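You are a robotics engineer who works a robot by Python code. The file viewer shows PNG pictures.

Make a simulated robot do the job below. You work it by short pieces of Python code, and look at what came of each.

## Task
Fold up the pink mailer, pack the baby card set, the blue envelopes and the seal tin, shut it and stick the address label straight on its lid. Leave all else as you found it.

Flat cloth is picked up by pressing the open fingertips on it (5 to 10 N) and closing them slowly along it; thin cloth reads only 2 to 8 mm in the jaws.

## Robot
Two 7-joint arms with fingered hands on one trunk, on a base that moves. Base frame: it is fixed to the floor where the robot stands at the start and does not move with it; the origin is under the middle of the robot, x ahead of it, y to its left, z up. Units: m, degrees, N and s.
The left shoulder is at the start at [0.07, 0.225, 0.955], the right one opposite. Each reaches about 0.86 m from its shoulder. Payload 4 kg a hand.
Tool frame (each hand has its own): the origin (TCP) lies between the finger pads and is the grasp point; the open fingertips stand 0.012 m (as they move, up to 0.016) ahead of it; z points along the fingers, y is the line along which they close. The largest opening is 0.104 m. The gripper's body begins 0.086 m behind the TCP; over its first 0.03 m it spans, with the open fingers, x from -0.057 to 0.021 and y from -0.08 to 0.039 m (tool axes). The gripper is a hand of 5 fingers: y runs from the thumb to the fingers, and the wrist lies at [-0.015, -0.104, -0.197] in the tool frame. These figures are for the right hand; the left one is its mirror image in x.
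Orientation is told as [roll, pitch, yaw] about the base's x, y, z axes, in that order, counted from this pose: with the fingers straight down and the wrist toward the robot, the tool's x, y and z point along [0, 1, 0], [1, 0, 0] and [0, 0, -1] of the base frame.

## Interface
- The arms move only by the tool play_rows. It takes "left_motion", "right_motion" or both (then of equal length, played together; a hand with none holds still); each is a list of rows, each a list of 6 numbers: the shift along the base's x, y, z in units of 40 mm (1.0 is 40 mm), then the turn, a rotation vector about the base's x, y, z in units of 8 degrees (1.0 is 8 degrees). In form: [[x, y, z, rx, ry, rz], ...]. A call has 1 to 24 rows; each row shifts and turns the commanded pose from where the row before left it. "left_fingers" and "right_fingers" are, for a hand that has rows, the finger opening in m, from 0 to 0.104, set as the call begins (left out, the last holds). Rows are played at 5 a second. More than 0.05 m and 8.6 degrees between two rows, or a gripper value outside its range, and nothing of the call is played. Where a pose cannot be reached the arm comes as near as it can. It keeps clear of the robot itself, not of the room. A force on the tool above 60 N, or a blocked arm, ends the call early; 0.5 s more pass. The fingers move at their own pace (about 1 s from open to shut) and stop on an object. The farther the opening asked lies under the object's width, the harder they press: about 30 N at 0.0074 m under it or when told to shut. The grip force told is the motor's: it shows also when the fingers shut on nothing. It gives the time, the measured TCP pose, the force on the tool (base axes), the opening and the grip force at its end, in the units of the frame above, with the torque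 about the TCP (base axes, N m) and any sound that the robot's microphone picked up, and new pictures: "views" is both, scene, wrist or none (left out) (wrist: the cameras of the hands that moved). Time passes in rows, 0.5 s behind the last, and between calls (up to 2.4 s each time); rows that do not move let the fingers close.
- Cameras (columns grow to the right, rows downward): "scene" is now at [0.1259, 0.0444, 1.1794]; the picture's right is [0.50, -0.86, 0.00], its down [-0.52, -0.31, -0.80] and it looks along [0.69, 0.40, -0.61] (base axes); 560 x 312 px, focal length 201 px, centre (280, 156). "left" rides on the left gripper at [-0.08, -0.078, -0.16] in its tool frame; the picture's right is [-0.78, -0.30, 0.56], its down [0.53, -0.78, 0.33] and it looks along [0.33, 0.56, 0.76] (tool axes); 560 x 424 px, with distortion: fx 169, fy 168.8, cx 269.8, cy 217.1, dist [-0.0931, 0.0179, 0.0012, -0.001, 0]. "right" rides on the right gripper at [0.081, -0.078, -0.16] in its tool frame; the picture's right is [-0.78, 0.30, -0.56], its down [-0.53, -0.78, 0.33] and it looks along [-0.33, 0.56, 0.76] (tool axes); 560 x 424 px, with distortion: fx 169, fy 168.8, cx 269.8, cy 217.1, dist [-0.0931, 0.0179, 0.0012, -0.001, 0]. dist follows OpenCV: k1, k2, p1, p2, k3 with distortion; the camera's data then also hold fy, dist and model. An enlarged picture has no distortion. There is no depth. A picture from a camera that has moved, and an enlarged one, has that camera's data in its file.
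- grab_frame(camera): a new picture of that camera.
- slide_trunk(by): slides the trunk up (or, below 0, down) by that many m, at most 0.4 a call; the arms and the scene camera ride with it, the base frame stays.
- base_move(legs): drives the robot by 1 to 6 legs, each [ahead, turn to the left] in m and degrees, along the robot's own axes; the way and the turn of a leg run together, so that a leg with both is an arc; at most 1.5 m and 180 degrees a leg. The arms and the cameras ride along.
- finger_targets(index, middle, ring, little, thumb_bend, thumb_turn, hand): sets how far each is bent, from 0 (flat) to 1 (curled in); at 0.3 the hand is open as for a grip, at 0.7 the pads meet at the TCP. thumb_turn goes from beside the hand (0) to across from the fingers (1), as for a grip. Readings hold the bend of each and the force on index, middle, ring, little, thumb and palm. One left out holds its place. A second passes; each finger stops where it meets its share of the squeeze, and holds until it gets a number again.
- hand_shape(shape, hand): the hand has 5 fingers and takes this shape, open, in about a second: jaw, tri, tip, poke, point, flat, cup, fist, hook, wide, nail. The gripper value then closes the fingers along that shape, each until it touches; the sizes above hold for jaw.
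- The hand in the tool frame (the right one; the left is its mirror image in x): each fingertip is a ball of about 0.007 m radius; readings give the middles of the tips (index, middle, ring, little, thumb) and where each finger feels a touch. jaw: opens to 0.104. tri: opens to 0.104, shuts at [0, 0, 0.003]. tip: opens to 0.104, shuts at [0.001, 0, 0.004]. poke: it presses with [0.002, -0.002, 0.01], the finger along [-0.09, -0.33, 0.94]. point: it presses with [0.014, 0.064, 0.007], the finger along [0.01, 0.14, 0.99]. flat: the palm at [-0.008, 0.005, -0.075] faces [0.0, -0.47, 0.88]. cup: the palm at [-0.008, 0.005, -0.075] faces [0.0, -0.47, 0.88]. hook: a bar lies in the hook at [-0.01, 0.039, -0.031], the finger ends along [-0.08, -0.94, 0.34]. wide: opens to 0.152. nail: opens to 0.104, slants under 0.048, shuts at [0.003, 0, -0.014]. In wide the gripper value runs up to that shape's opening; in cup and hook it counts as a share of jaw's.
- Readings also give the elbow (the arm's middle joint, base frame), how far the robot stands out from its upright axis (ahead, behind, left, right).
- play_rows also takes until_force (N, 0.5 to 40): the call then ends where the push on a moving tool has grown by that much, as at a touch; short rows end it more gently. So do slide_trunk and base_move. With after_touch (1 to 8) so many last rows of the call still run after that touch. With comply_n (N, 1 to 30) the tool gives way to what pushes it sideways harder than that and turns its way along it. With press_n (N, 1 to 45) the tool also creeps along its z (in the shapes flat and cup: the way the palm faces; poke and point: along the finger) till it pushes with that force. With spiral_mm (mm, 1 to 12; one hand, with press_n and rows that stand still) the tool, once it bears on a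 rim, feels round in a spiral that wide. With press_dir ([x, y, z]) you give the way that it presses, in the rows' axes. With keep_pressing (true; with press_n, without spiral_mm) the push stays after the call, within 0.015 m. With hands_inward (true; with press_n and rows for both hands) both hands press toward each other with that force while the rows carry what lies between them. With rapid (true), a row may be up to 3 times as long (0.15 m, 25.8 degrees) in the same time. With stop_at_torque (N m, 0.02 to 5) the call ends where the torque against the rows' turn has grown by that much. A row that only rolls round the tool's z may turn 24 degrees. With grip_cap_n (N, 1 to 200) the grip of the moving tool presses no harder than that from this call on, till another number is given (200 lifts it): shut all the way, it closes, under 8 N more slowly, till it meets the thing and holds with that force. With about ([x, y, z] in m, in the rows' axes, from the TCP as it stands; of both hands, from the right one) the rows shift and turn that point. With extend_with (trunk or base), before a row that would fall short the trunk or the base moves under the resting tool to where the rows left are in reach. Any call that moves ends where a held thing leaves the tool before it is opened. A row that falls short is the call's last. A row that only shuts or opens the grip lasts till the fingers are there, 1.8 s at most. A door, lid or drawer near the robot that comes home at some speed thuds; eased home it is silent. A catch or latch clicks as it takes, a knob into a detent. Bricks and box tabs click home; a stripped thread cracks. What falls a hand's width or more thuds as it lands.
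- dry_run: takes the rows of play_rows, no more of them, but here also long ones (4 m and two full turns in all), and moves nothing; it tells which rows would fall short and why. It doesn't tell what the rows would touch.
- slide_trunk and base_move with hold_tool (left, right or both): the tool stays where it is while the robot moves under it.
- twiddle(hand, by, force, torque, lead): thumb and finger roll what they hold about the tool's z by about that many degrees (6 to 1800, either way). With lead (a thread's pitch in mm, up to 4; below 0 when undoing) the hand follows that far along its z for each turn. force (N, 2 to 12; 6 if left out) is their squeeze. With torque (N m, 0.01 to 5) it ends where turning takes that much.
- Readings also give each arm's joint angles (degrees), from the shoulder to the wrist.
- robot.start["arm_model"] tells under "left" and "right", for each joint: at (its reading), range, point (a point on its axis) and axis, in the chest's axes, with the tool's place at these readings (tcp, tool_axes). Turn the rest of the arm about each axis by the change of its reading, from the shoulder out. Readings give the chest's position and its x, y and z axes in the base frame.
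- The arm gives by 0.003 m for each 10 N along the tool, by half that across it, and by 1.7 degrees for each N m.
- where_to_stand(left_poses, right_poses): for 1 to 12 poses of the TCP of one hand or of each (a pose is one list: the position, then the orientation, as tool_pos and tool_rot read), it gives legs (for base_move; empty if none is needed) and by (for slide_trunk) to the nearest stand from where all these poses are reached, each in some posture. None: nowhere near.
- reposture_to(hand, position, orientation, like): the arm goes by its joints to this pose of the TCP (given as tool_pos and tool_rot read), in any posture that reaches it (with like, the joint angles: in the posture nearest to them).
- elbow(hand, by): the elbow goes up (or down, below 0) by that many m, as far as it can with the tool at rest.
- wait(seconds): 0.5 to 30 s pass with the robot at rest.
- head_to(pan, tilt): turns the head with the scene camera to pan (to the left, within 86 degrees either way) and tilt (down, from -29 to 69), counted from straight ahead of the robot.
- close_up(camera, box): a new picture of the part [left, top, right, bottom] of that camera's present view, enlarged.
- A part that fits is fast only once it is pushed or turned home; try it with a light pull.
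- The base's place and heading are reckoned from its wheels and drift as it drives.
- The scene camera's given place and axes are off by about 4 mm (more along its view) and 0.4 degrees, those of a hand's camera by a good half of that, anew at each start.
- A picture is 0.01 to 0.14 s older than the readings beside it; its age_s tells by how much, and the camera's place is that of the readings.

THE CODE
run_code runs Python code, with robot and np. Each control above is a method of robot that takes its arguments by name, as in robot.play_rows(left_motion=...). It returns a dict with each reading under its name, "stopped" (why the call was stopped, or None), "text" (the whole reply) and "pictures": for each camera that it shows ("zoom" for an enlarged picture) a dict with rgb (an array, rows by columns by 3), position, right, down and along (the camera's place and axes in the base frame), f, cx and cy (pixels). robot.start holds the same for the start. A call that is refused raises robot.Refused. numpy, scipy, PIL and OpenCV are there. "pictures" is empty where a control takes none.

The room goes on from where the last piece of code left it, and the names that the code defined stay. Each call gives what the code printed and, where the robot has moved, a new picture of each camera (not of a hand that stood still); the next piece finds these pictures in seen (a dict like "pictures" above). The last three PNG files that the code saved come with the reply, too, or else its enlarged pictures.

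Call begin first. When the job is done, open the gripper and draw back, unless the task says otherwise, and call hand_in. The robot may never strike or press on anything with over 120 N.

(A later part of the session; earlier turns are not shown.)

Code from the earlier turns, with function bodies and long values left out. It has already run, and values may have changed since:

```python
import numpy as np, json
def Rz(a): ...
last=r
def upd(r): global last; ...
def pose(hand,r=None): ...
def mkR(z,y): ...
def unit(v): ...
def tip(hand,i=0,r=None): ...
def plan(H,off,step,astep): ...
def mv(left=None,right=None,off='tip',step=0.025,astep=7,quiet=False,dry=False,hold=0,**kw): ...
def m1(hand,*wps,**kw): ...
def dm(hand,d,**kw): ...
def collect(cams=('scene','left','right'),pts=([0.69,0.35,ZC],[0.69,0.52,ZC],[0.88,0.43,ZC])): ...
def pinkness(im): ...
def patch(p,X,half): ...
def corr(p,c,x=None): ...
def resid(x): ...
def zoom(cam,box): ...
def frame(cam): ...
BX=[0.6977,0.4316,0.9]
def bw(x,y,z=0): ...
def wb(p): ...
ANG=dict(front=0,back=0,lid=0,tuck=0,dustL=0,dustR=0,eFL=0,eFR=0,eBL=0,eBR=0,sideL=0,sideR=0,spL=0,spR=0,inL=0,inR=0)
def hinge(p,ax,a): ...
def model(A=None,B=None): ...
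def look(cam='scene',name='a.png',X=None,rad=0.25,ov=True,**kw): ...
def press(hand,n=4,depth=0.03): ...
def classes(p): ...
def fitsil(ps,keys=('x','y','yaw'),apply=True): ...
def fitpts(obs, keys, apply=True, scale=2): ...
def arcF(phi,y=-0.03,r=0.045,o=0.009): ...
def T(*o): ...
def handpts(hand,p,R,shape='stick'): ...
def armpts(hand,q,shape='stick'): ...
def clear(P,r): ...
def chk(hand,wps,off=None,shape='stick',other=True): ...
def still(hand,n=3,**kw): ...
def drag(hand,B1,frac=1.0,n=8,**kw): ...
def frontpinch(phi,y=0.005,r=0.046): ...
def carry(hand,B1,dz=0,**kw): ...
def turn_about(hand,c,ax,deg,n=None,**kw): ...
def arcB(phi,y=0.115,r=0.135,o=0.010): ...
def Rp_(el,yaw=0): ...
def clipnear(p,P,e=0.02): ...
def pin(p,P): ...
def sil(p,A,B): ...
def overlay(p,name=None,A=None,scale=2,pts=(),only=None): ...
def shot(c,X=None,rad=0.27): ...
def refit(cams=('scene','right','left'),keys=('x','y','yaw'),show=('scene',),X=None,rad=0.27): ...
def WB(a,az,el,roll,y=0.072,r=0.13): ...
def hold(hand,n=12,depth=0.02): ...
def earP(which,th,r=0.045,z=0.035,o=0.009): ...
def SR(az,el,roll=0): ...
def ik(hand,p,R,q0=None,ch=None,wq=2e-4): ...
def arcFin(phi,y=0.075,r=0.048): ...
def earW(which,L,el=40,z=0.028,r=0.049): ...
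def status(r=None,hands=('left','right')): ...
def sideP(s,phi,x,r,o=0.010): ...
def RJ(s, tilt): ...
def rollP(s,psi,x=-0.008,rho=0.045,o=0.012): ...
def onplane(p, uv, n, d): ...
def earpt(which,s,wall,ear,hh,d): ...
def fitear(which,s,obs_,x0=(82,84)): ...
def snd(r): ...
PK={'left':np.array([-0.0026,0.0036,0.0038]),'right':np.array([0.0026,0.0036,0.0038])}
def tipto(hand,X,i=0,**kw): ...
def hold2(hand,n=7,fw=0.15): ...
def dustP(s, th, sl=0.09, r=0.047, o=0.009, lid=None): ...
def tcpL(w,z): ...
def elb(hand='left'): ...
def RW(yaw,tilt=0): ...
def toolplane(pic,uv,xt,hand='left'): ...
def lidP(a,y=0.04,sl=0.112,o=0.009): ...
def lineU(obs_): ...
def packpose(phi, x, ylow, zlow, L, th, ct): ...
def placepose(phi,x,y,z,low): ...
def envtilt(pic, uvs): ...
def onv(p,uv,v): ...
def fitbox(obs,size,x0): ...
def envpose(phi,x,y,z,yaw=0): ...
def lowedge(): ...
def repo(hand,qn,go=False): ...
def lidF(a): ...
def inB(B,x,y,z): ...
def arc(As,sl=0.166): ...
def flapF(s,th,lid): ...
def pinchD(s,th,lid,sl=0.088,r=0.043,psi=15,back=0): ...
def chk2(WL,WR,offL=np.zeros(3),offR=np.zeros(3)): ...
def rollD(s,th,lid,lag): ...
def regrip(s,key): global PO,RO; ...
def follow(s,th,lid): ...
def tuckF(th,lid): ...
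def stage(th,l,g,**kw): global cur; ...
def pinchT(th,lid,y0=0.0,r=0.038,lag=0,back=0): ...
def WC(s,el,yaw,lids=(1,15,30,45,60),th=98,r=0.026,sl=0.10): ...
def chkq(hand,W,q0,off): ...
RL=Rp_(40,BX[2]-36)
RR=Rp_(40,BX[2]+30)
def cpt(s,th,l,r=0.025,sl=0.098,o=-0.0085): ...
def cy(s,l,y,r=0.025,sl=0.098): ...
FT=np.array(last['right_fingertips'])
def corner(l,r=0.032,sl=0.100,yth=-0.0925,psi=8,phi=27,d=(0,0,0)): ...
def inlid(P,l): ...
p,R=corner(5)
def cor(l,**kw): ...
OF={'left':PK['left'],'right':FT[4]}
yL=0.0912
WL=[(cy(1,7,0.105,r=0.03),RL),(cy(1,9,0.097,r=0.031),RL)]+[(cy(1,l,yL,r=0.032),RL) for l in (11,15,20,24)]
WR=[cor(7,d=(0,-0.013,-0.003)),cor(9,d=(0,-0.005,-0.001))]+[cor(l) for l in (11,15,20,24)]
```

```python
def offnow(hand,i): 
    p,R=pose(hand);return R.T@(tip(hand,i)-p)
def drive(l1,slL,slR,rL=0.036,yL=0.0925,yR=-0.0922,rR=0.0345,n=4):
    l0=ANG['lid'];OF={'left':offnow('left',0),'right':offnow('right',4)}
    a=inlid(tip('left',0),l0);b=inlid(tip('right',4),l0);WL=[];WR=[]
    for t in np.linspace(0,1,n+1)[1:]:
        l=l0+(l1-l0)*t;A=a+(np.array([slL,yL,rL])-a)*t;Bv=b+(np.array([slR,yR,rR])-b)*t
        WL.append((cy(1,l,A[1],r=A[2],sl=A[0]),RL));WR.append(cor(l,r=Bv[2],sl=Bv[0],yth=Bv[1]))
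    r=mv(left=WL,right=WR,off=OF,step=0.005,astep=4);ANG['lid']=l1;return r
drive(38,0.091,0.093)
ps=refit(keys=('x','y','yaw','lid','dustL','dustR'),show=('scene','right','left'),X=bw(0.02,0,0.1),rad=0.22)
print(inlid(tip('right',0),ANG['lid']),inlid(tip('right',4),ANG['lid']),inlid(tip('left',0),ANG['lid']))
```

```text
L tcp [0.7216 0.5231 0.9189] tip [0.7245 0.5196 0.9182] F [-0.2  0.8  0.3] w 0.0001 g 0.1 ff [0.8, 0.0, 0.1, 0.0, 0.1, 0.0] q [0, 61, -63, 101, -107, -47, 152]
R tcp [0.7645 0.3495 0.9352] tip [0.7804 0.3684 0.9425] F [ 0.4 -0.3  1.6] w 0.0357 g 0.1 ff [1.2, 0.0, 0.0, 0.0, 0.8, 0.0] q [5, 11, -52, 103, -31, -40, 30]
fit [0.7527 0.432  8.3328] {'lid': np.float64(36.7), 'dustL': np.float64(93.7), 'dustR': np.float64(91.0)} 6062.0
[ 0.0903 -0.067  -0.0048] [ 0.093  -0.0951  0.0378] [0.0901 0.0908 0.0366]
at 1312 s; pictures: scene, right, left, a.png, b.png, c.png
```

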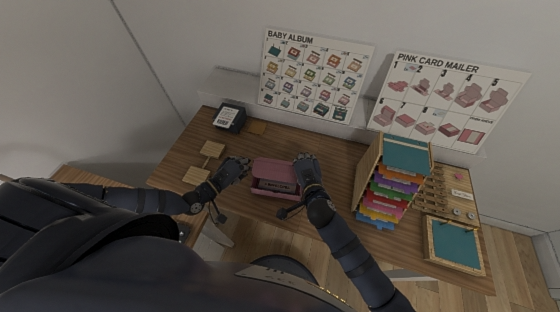

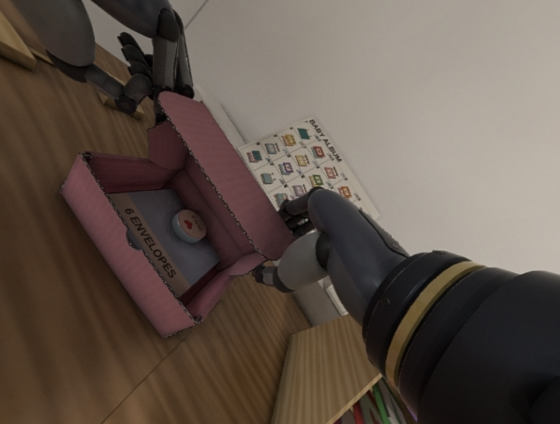

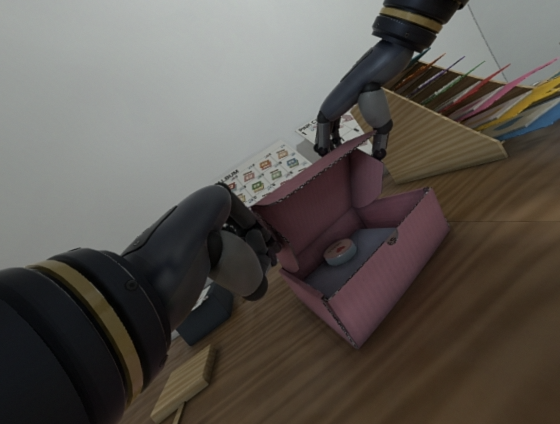

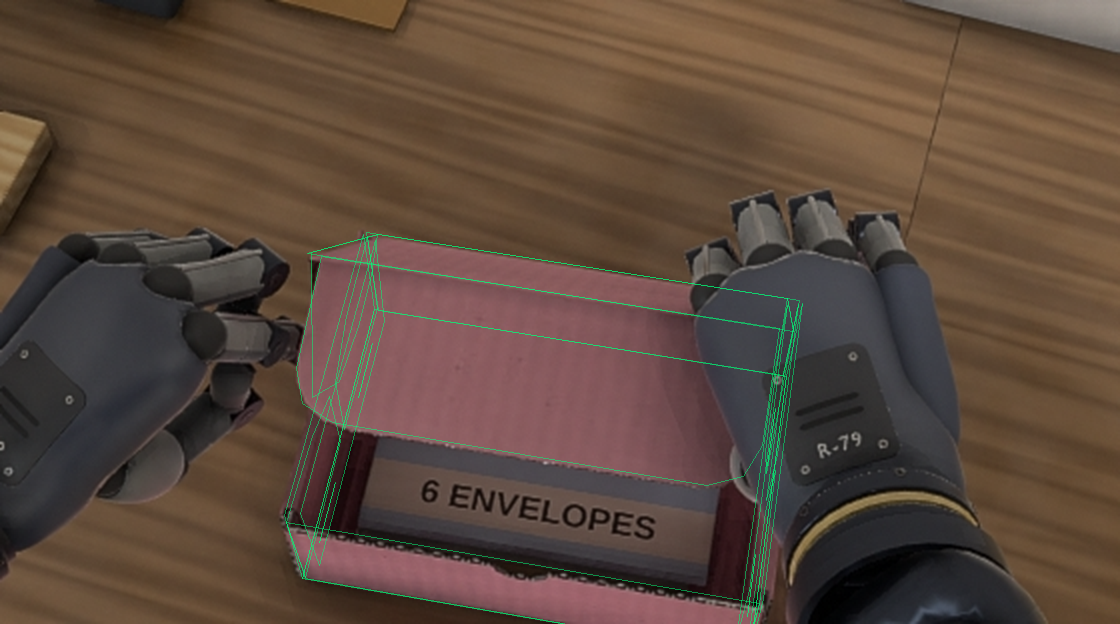

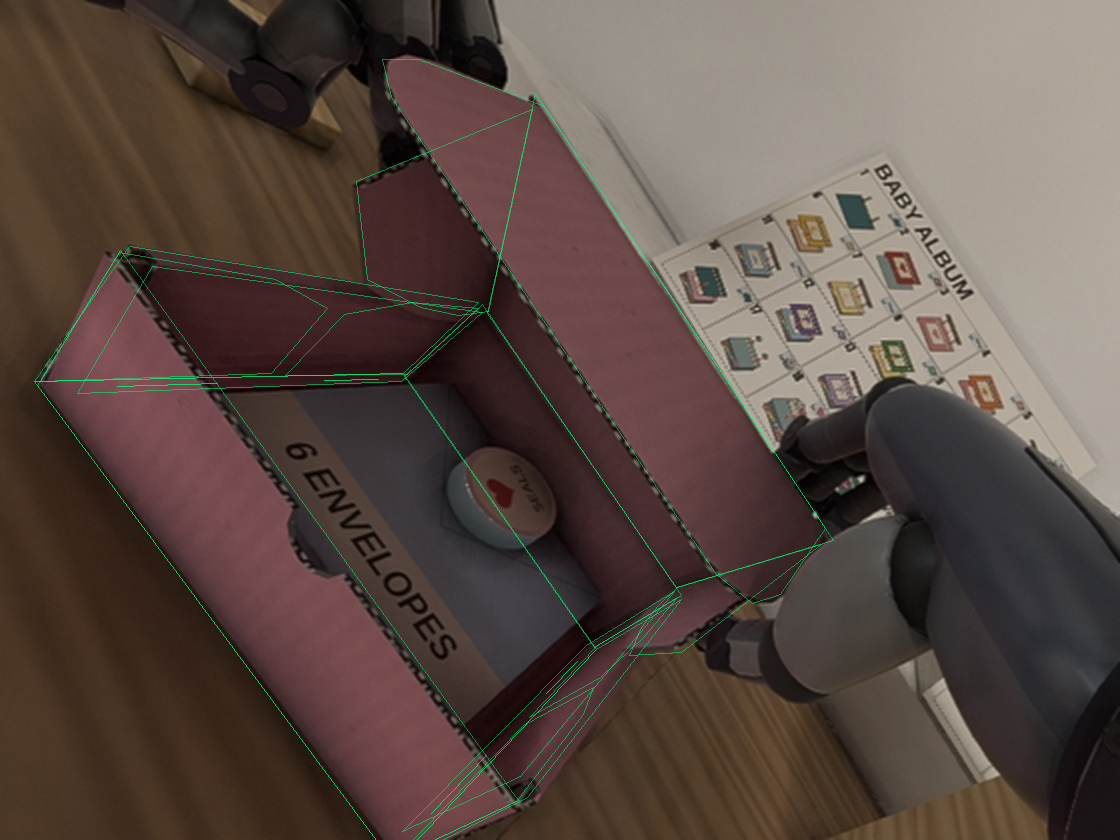

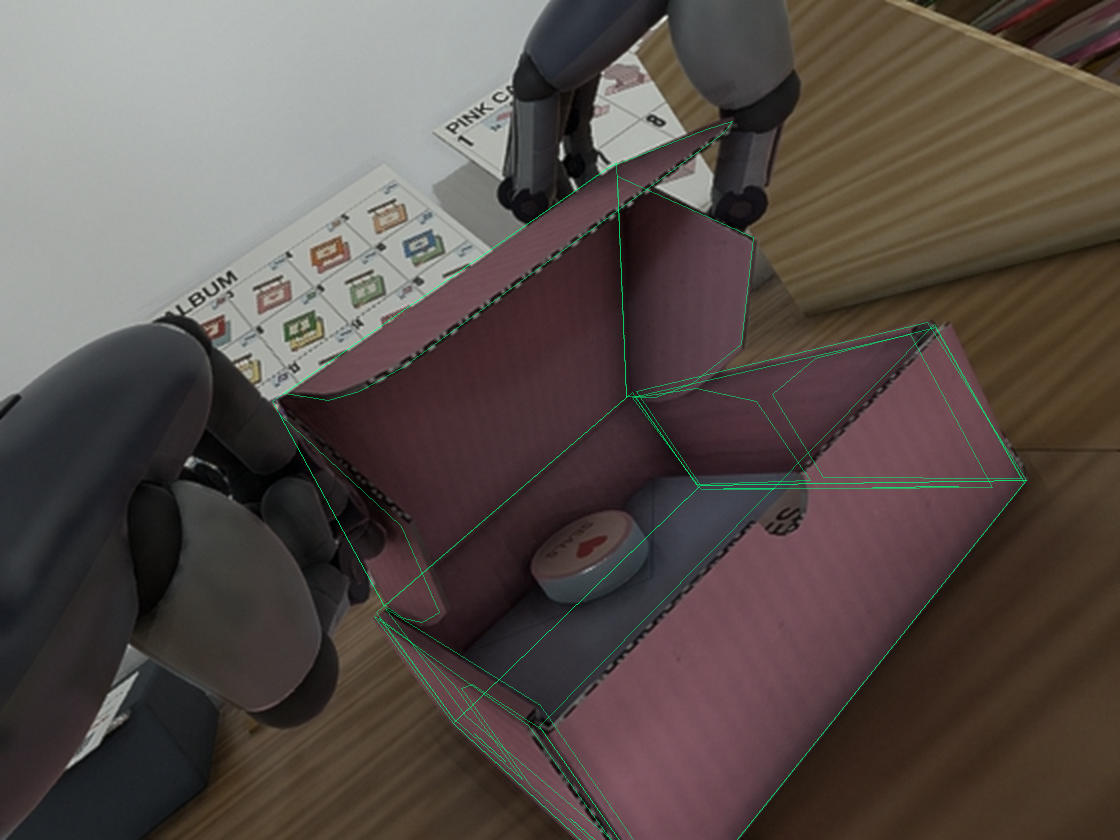

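```python
drive(54,0.092,0.094,rL=0.034,yL=0.0915,yR=-0.093,rR=0.036)
ps=refit(keys=('x','y','yaw','lid','dustL','dustR','tuck'),show=('scene','right','left'),X=bw(0.0,0,0.08),rad=0.22)
print(inlid(tip('right',0),ANG['lid']),inlid(tip('right',4),ANG['lid']),inlid(tip('left',0),ANG['lid']))
```

```text
L tcp [0.71   0.5218 0.895 ] tip [0.711  0.5192 0.8934] F [0.1 1.1 0.2] w 0.0001 g 0.0 ff [0.8, 0.0, 0.1, 0.0, 0.0, 0.1] q [0, 59, -65, 96, -110, -50, 154]
R tcp [0.75   0.3493 0.9125] tip [0.7646 0.3673 0.9233] F [-0.1  0.3 -0.4] w 0.0346 g 0.0 ff [1.6, 0.0, 0.0, 0.1, 0.8, 0.0] q [-8, 5, -43, 96, -63, -20, 45]
fit [0.7533 0.4315 8.3561] {'lid': np.float64(52.7), 'dustL': np.float64(95.8), 'dustR': np.float64(95.4), 'tuck': np.float64(67.6)} 6319.0
[ 0.0863 -0.0652 -0.0042] [ 0.0933 -0.0925  0.0383] [0.0922 0.093  0.0384]
at 1314 s; pictures: scene, right, left, a.png, b.png, c.png
```

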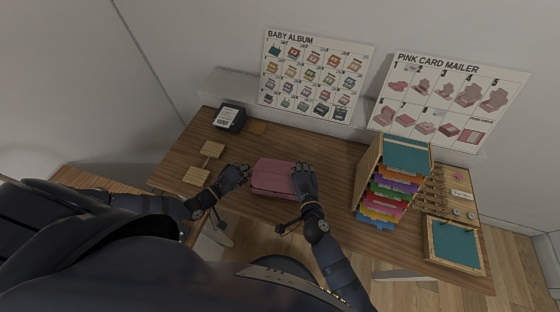

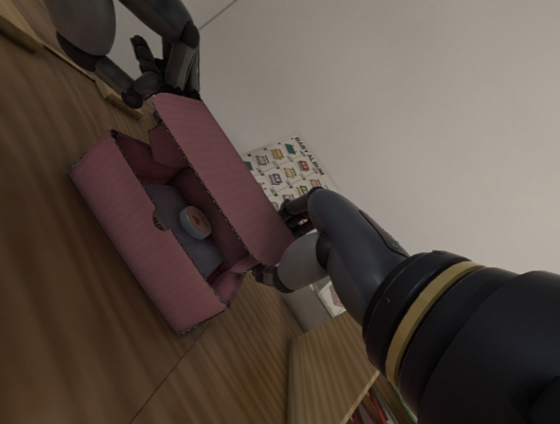

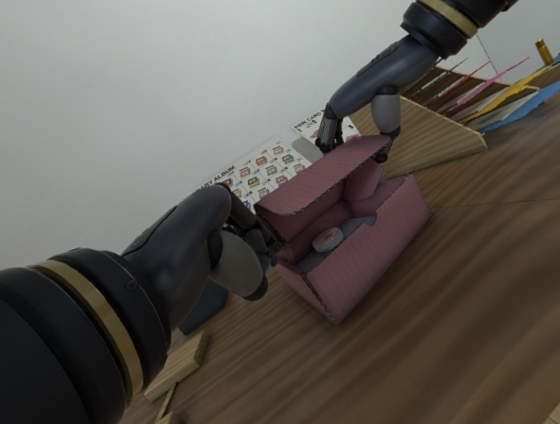

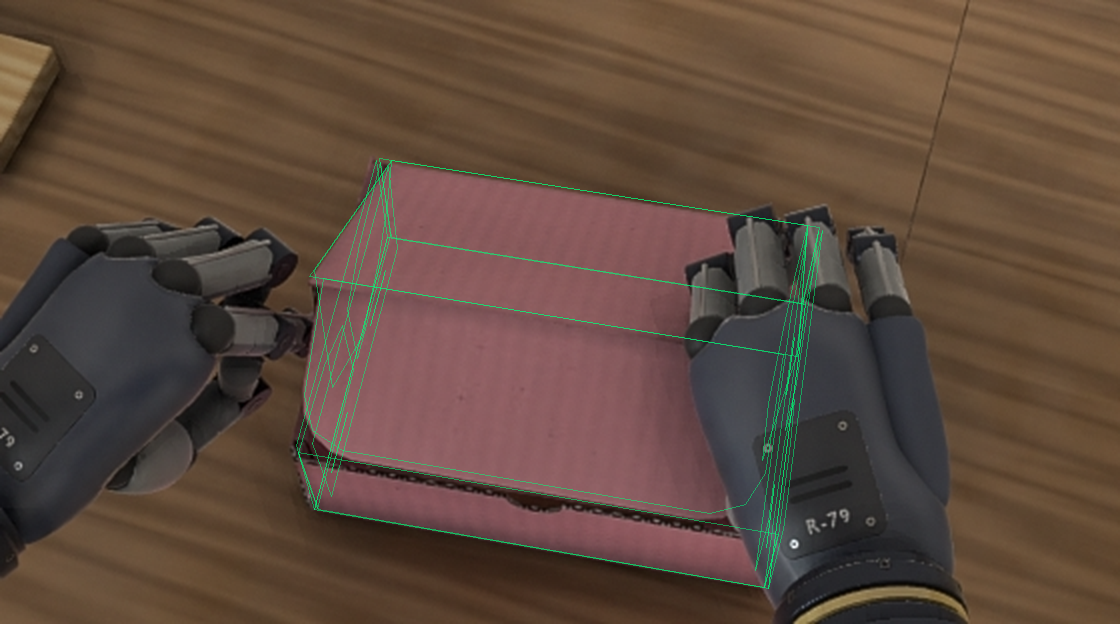

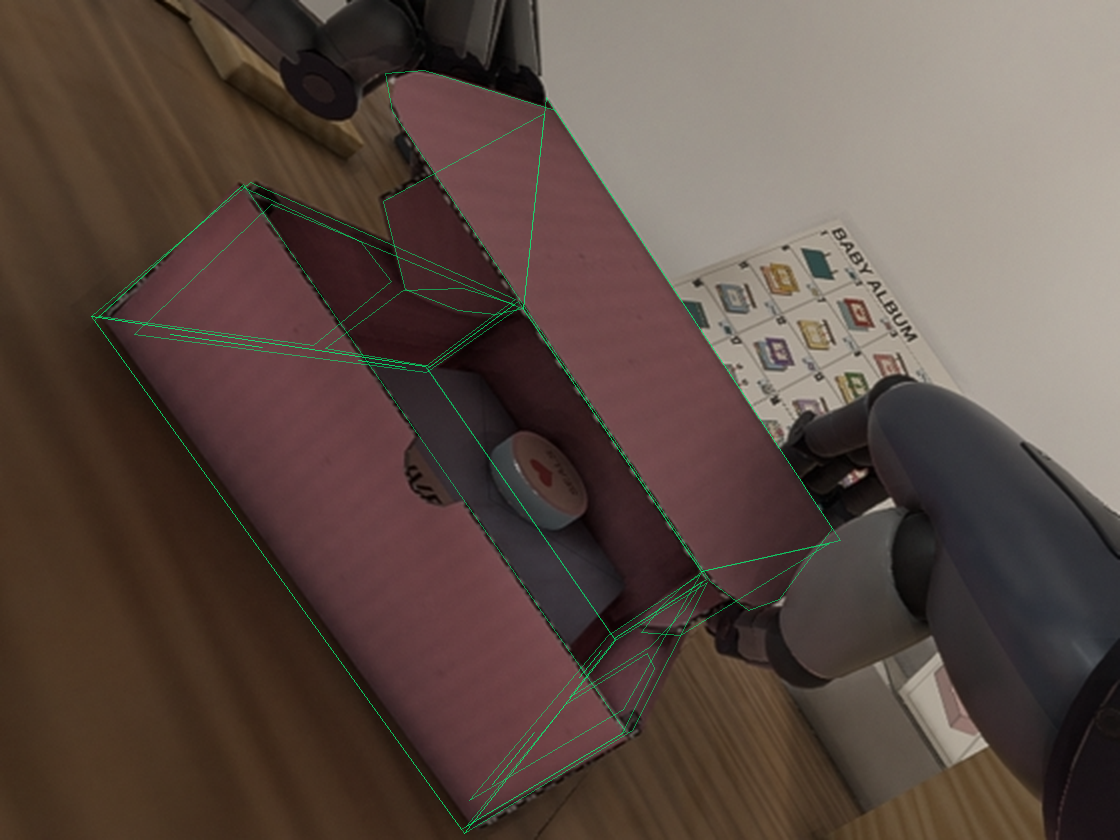

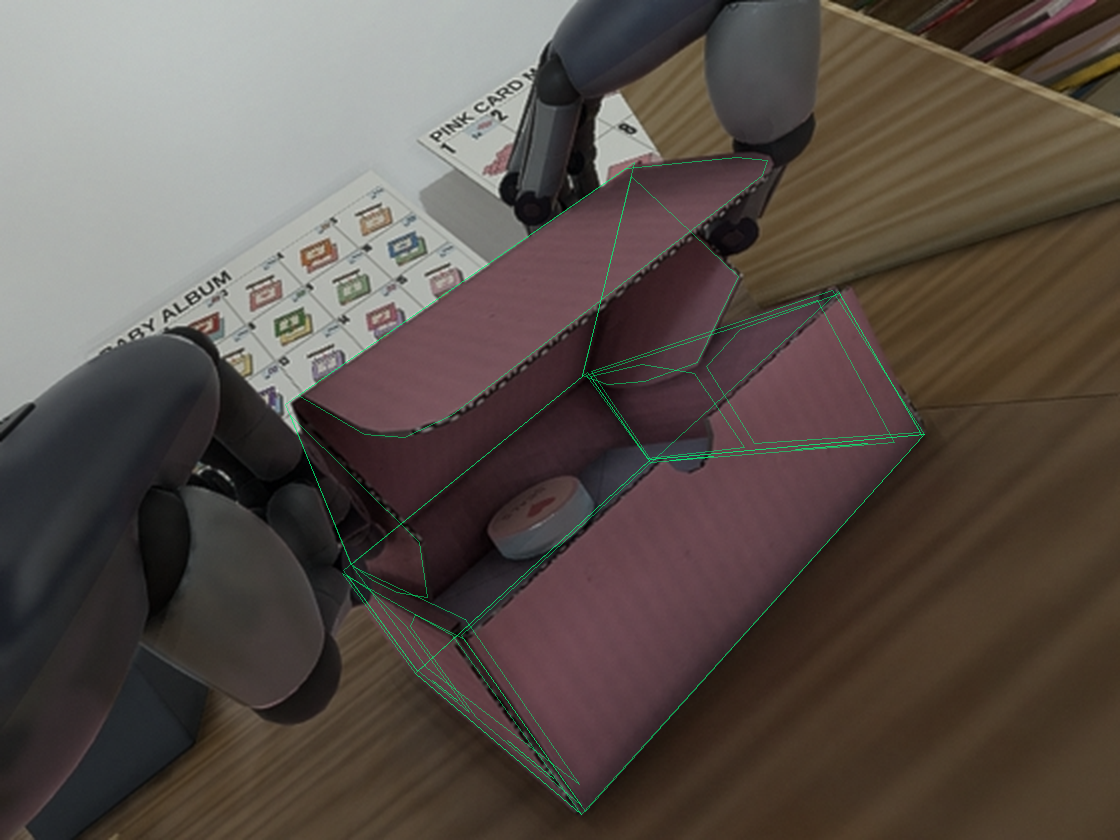

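```python
l0=ANG['lid'];oI=offnow('right',0);pI=tip('right',0)
Rc=corner(l0,psi=-9,phi=55)[1]
pL=tip('left',0);oL=offnow('left',0);B=Rz(BX[2])
def tuckP(t,l,y=0.0,r=0.042,o=0.009):
    h_,yy,er,nf=tuckF(t,l);return h_+yy*y+er*r-nf*o
RT=Rp_(32,BX[2]-28)
chk2([(pL+B@np.array([0,0.03,0.005]),RL),(bw(-0.07,0.12,0.15),RL),(tuckP(68,l0,0.01,o=0.03),RT),(tuckP(68,l0,0.01),RT),(tuckP(105,56,0.01),RT),(tuckP(105,68,0.01,r=0.035),RT)],[(pI,Rc)],oL,oI)
r=mv(left=[(pL+B@np.array([0,0.03,0.005]),RL)],right=[(pI,Rc)],off={'left':oL,'right':oI},step=0.004,astep=4)
ps=refit(keys=('x','y','yaw','lid','dustL','dustR','tuck'),show=('scene','right','left'),X=bw(0.0,0,0.08),rad=0.22)
print(inlid(tip('right',0),ANG['lid']),inlid(tip('right',4),ANG['lid']))
```

```text
[-1, 62, -65, 96, -111, -52, 158] [18, 24, -68, 101, -26, -29, 20] 0.000 0.000 gap 0.184 (np.int64(18), np.int64(18)) {} {}
[-6, 71, -65, 111, -105, -55, 149] [18, 24, -68, 101, -26, -29, 20] 0.000 0.000 gap 0.191 (np.int64(18), np.int64(18)) {} {}
[-7, 50, -65, 110, -104, -59, 129] [18, 24, -68, 101, -26, -29, 20] 0.000 0.000 gap 0.104 (np.int64(18), np.int64(18)) {} {}
[-6, 48, -65, 105, -105, -58, 132] [18, 24, -68, 101, -26, -29, 20] 0.000 0.000 gap 0.094 (np.int64(18), np.int64(18)) {} {}
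[-3, 45, -66, 97, -108, -59, 137] [18, 24, -68, 101, -26, -29, 20] 0.000 0.000 gap 0.087 (np.int64(18), np.int64(18)) {} {}
[-3, 43, -67, 92, -110, -60, 140] [18, 24, -68, 101, -26, -29, 20] 0.000 0.000 gap 0.094 (np.int64(18), np.int64(18)) {} {}
L tcp [0.7056 0.5519 0.9011] tip [0.708  0.5486 0.9006] F [0.3 0.2 0.6] w 0.0001 g 0.1 ff [0.1, 0.0, 0.0, 0.0, 0.0, 0.0] q [-1, 62, -65, 96, -110, -51, 157]
R tcp [0.7583 0.3444 0.9178] tip [0.7641 0.3689 0.9207] F [1.4 0.4 0.7] w 0.0346 g 0.0 ff [1.2, 0.1, 0.0, 0.1, 0.1, 0.0] q [18, 24, -68, 101, -27, -29, 20]
fit [0.7521 0.4318 8.1635] {'lid': np.float64(53.9), 'dustL': np.float64(101.7), 'dustR': np.float64(85.7), 'tuck': np.float64(66.3)} 4461.0
[ 0.0838 -0.064  -0.0046] [ 0.0883 -0.1084  0.0177]
at 1317 s; pictures: scene, right, left, a.png, b.png, c.png
```

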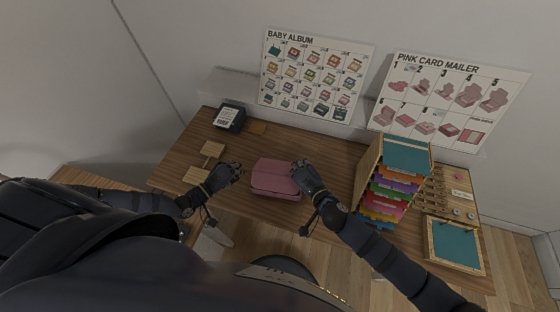

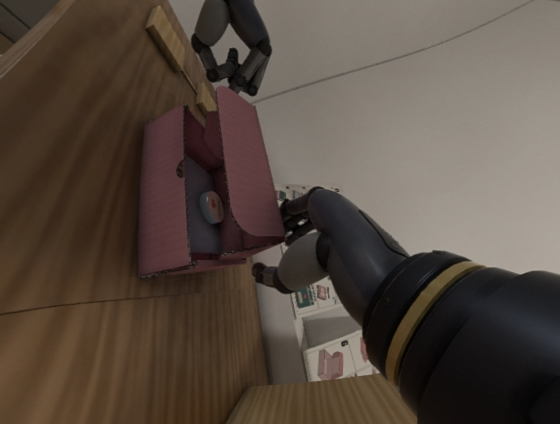

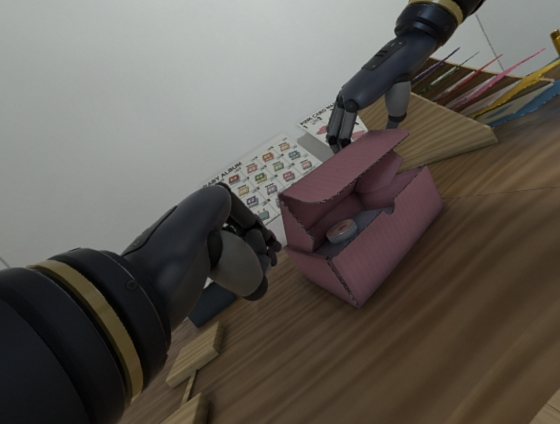

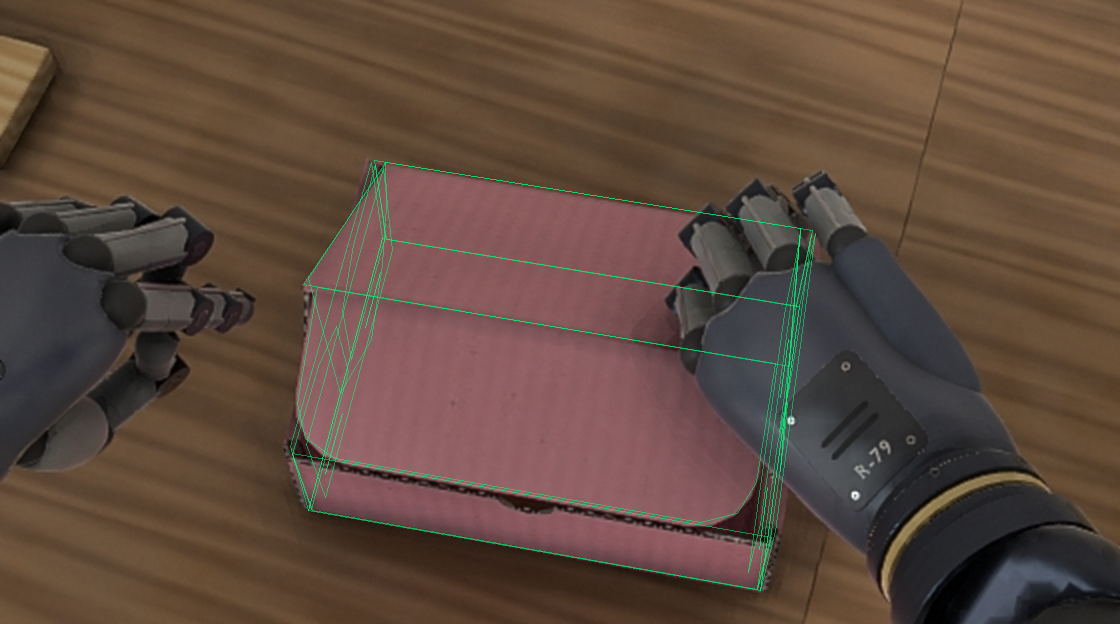

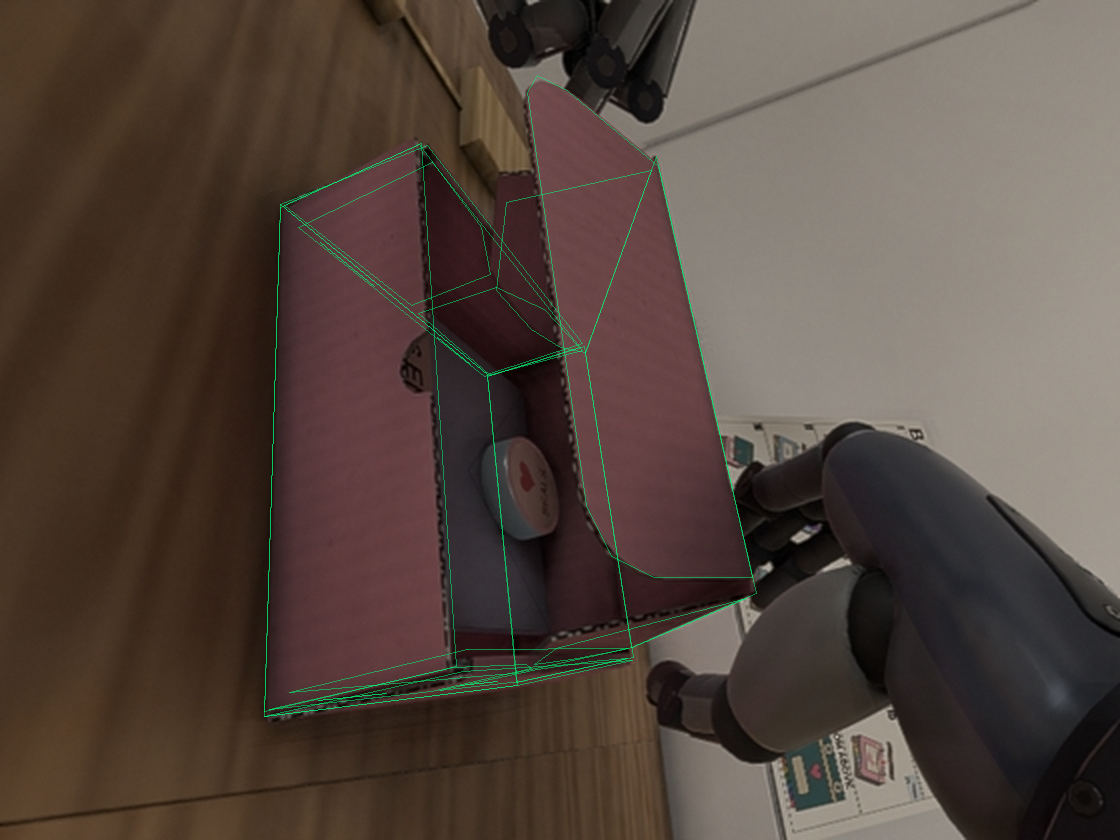

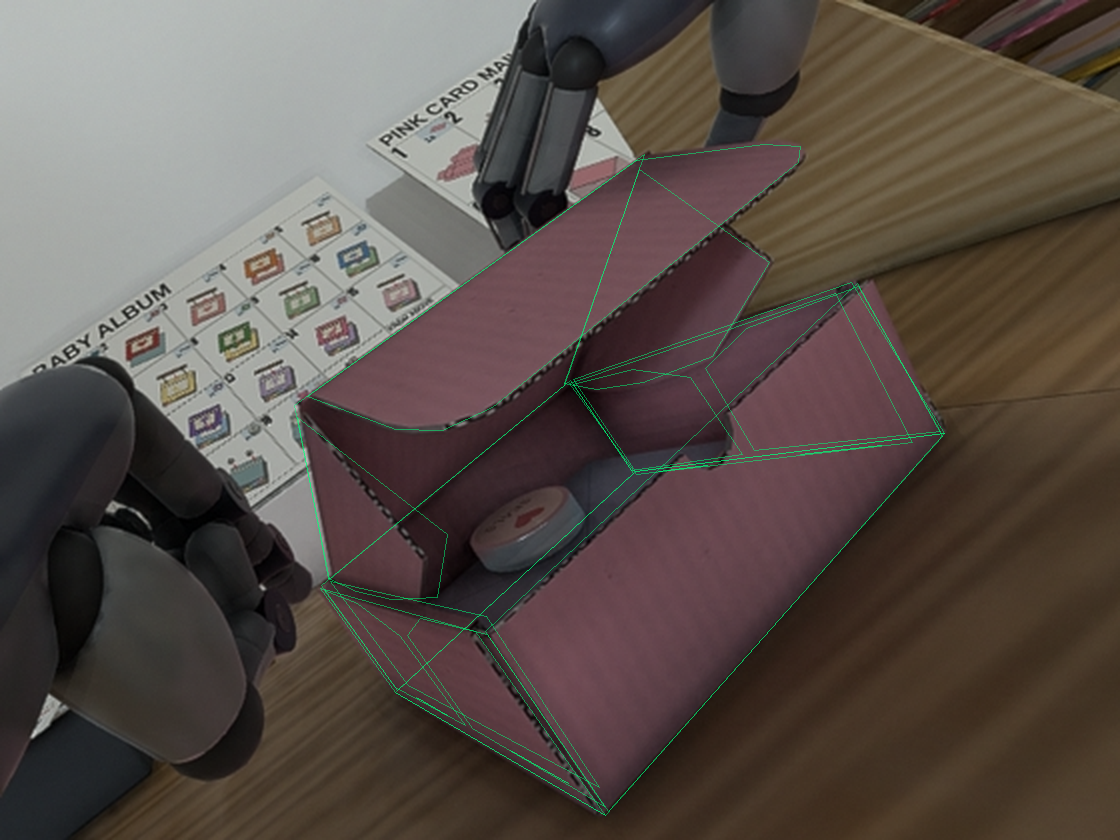

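```python
ANG.update(dustL=90,dustR=90,tuck=67);l0=ANG['lid']
m1('left',(bw(-0.075,0.125,0.15),RL),(bw(-0.10,0.05,0.16),RT),(tuckP(67,l0,0.0,r=0.04,o=0.018),RT),off=PK['left'],step=0.015,astep=5)
print(wb(tip('left')),wb(tuckP(67,l0,0.0,r=0.04,o=0.018)));status(hands=['right'])
ps=refit(keys=None,show=('scene','right'),X=bw(-0.03,0,0.08),rad=0.2)
```

```text
L tcp [0.669  0.4251 0.9378] tip [0.6717 0.422  0.9378] F [0.8 0.8 0.1] w 0.0001 g 0.0 ff [0.1, 0.0, 0.0, 0.0, 0.0, 0.0] q [-6, 48, -66, 106, -105, -59, 130]
[-0.081   0.0017  0.1363] [-0.0794 -0.      0.1385]
R tcp [0.7584 0.3446 0.9177] tip [0.7642 0.3691 0.9206] F [0.5 0.5 0.5] w 0.0359 g 0.0 ff [0.3, 0.0, 0.0, 0.0, 0.0, 0.0] q [18, 24, -68, 101, -27, -29, 20]
at 1320 s; pictures: scene, left, a.png, b.png
```

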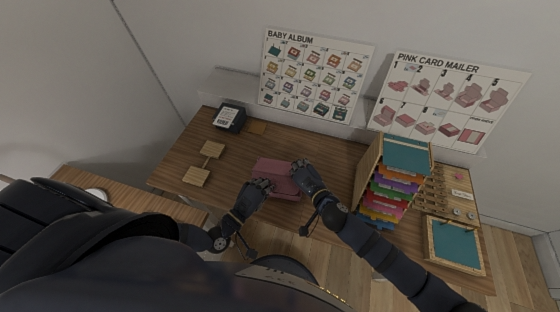

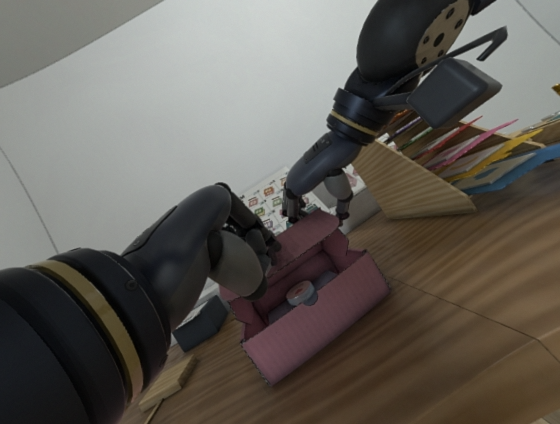

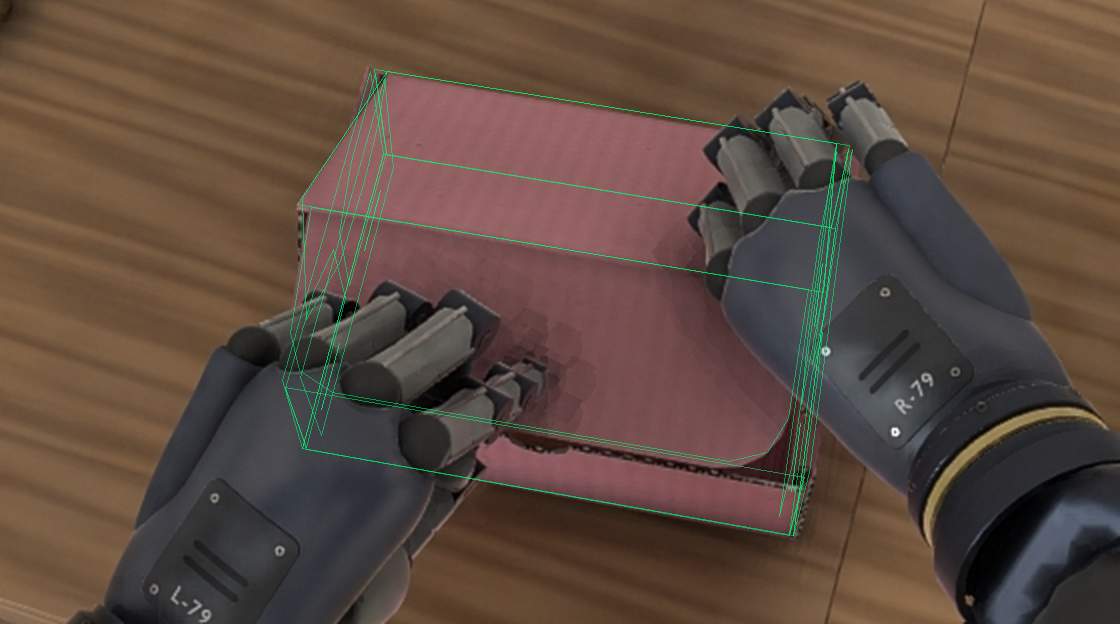

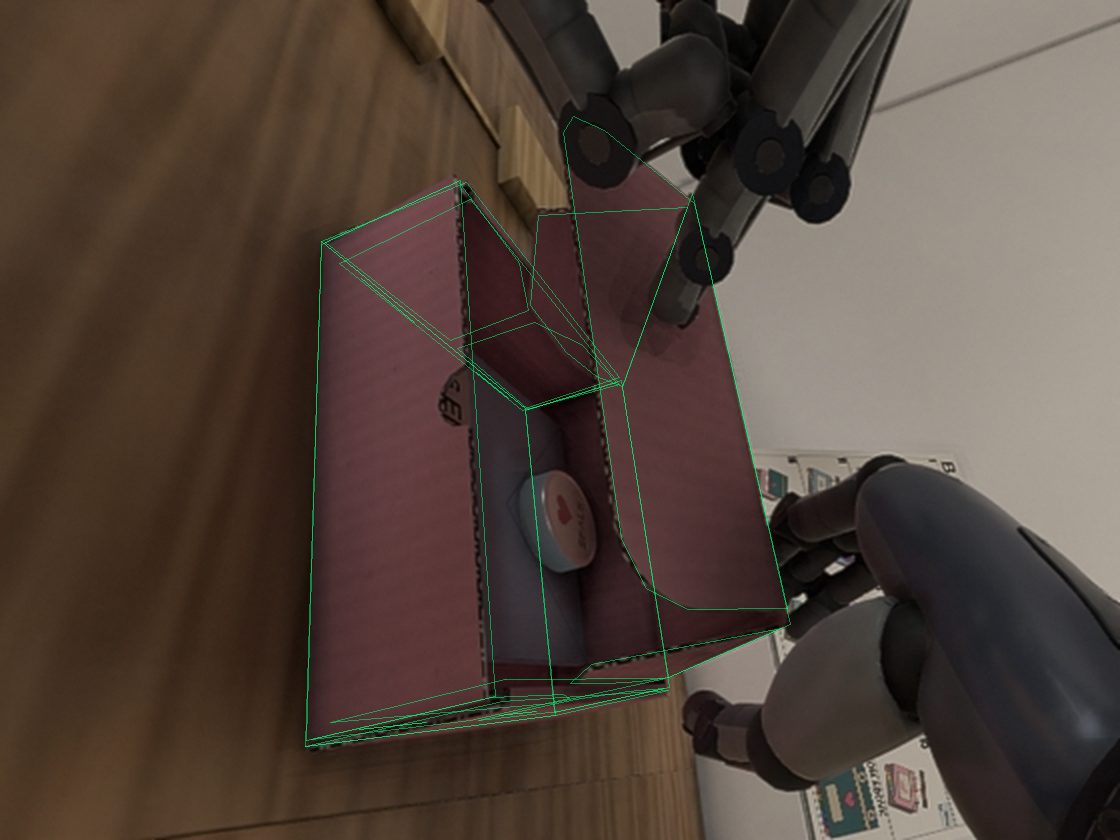

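```python
iR=inlid(tip('right',0),l0);oI=offnow('right',0);oL=offnow('left',0);Rr=pose('right')[1]
def idx(l,sl=None): 
    o,Rl=lidF(l);v=iR.copy()
    if sl: v[0]=sl
    return o+Rl@v
seq=[(67,l0),(75,l0),(83,l0),(91,l0+0.5),(98,l0+2)]
r=mv(left=[(tuckP(t,l,0.0,r=0.040+0.004*(t-67)/31),RT) for t,l in seq],right=[(idx(l),Rr) for t,l in seq],off={'left':oL,'right':oI},step=0.004,astep=4)
ANG.update(tuck=98,lid=l0+2)
ps=refit(keys=('x','y','yaw','lid','tuck'),show=('scene','right','left'),X=bw(-0.03,0,0.08),rad=0.2)
print(inlid(tip('right',0),ANG['lid']),wb(tip('left')))
```

```text
L tcp [0.6829 0.4252 0.9062] tip [0.6849 0.4219 0.9049] F [-0.6 -1.2  1.3] w 0.0001 g 0.1 ff [0.7, 0.0, 0.0, 0.0, 0.0, 0.1] q [-3, 44, -67, 98, -107, -59, 136]
R tcp [0.7562 0.344  0.916 ] tip [0.7621 0.3686 0.9193] F [-0.1 -0.8 -0.2] w 0.036 g 0.0 ff [0.0, 0.0, 0.1, 0.1, 0.0, 0.0] q [17, 24, -68, 101, -27, -28, 21]
fit [0.7599 0.4326 7.9569] {'lid': np.float64(58.7), 'tuck': np.float64(84.6)} 4144.0
[ 0.0905 -0.0637 -0.0053] [-0.0757 -0.0002  0.1034]
at 1323 s; pictures: scene, left, a.png, b.png, c.png
```

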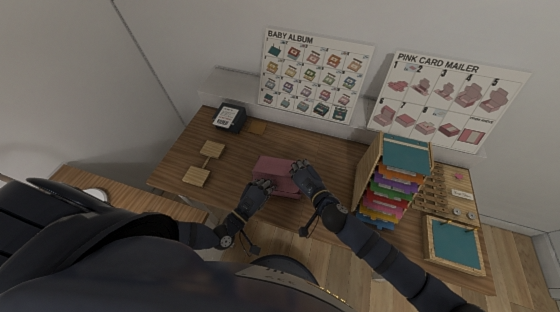

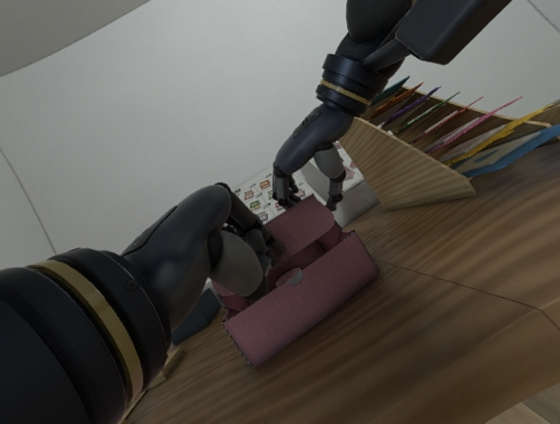

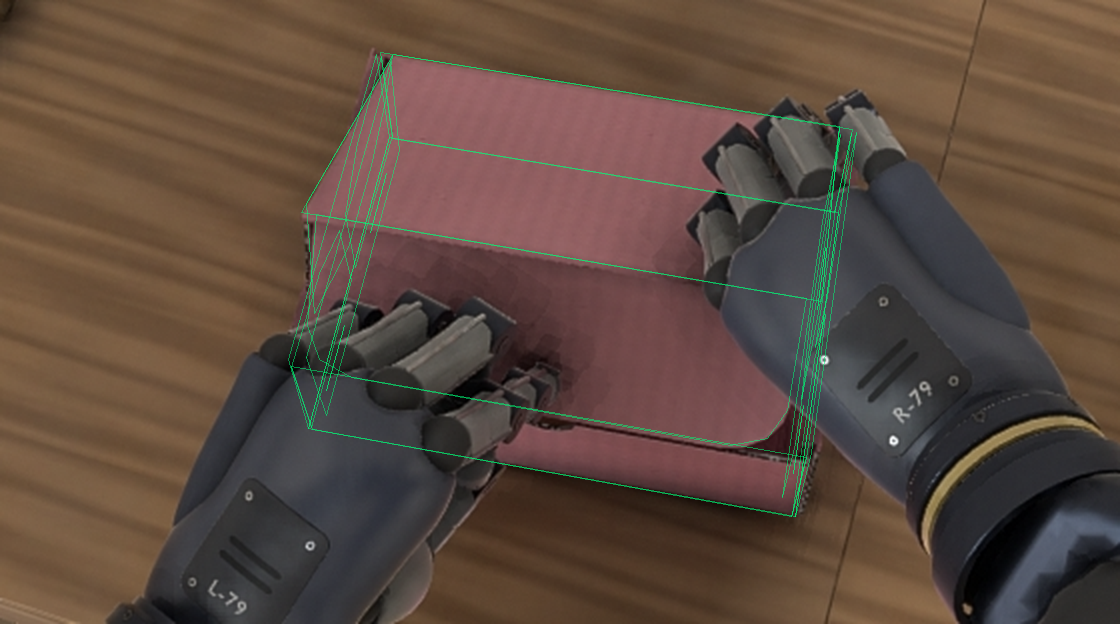

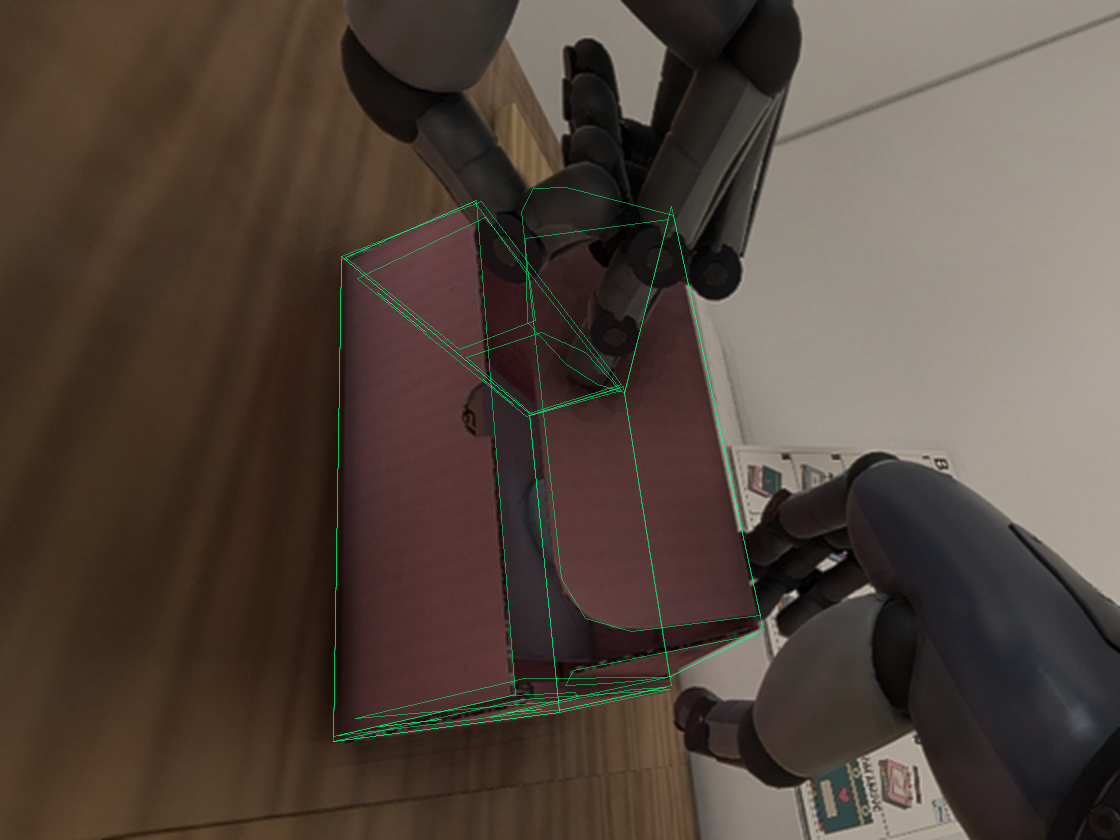

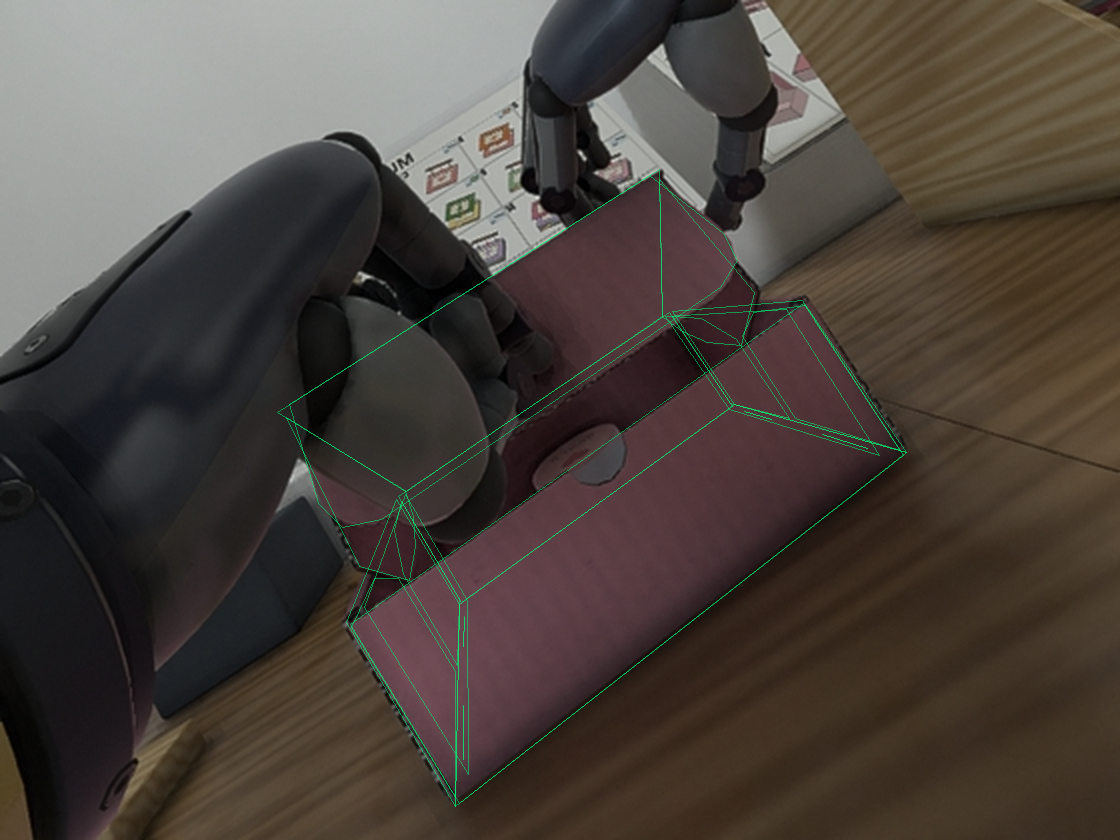

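```python
RB=Rp_(84,BX[2]+40)
W=[(bw(0.02,-0.10,0.19),Rp_(55,BX[2]+40)),(bw(0.09,-0.05,0.15),RB),(bw(0.086,-0.035,0.054),RB)]
chk2([pose('left')],W,np.zeros(3),PK['right'])
dm('right',[0.005,-0.02,0.05],step=0.012)
status(hands=['left'])
upd(robot.hand_shape(shape='poke',hand='right'))
m1('right',*W[:2],off=PK['right'],step=0.02,astep=6)
status(hands=['left'])
ps=refit(keys=('x','y','yaw','lid','tuck'),show=('scene','right','left'),X=bw(0.0,0,0.08),rad=0.2)
```

```text
[-3, 44, -67, 98, -107, -59, 136] [29, 31, -65, 106, 4, -22, 37] 0.000 0.000 gap 0.173 (np.int64(18), np.int64(21)) {} {}
[-3, 44, -67, 98, -107, -59, 136] [50, 10, -72, 78, 38, -48, 17] 0.000 0.000 gap 0.149 (np.int64(18), np.int64(13)) {} {}
[-3, 44, -67, 98, -107, -59, 136] [44, 3, -75, 62, 35, -35, 14] 0.000 0.000 gap 0.076 (np.int64(18), np.int64(13)) {} {}
R tcp [0.7605 0.3242 0.965 ] tip [0.7665 0.3487 0.9683] F [-0.4  0.5 -0.4] w 0.036 g 0.0 ff [0.0, 0.1, 0.0, 0.0, 0.0, 0.0] q [22, 29, -69, 111, -18, -35, 17]
L tcp [0.6829 0.4252 0.9063] tip [0.6853 0.4221 0.906 ] F [-0.4 -0.4  0.1] w 0.0001 g 0.1 ff [0.8, 0.1, 0.1, 0.0, 0.1, 0.0] q [-3, 44, -67, 98, -107, -59, 136]
R tcp [0.8536 0.3904 0.9555] tip [0.8449 0.3868 0.9554] F [ 0.  -0.7  0. ] w 0.0 g 0.2 ff [0.1, 0.1, 0.0, 0.0, 0.1, 0.1] q [55, 11, -80, 78, 41, -45, 22]
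L tcp [0.6832 0.4251 0.9065] tip [0.6839 0.4229 0.9047] F [-0.6 -0.5  1. ] w 0.0001 g 0.0 ff [0.6, 0.0, 0.0, 0.0, 0.0, 0.0] q [-3, 44, -67, 97, -107, -59, 136]
fit [0.7632 0.4319 7.7671] {'lid': np.float64(58.8), 'tuck': np.float64(83.2)} 6624.0
at 1329 s; pictures: scene, right, a.png, b.png, c.png
```

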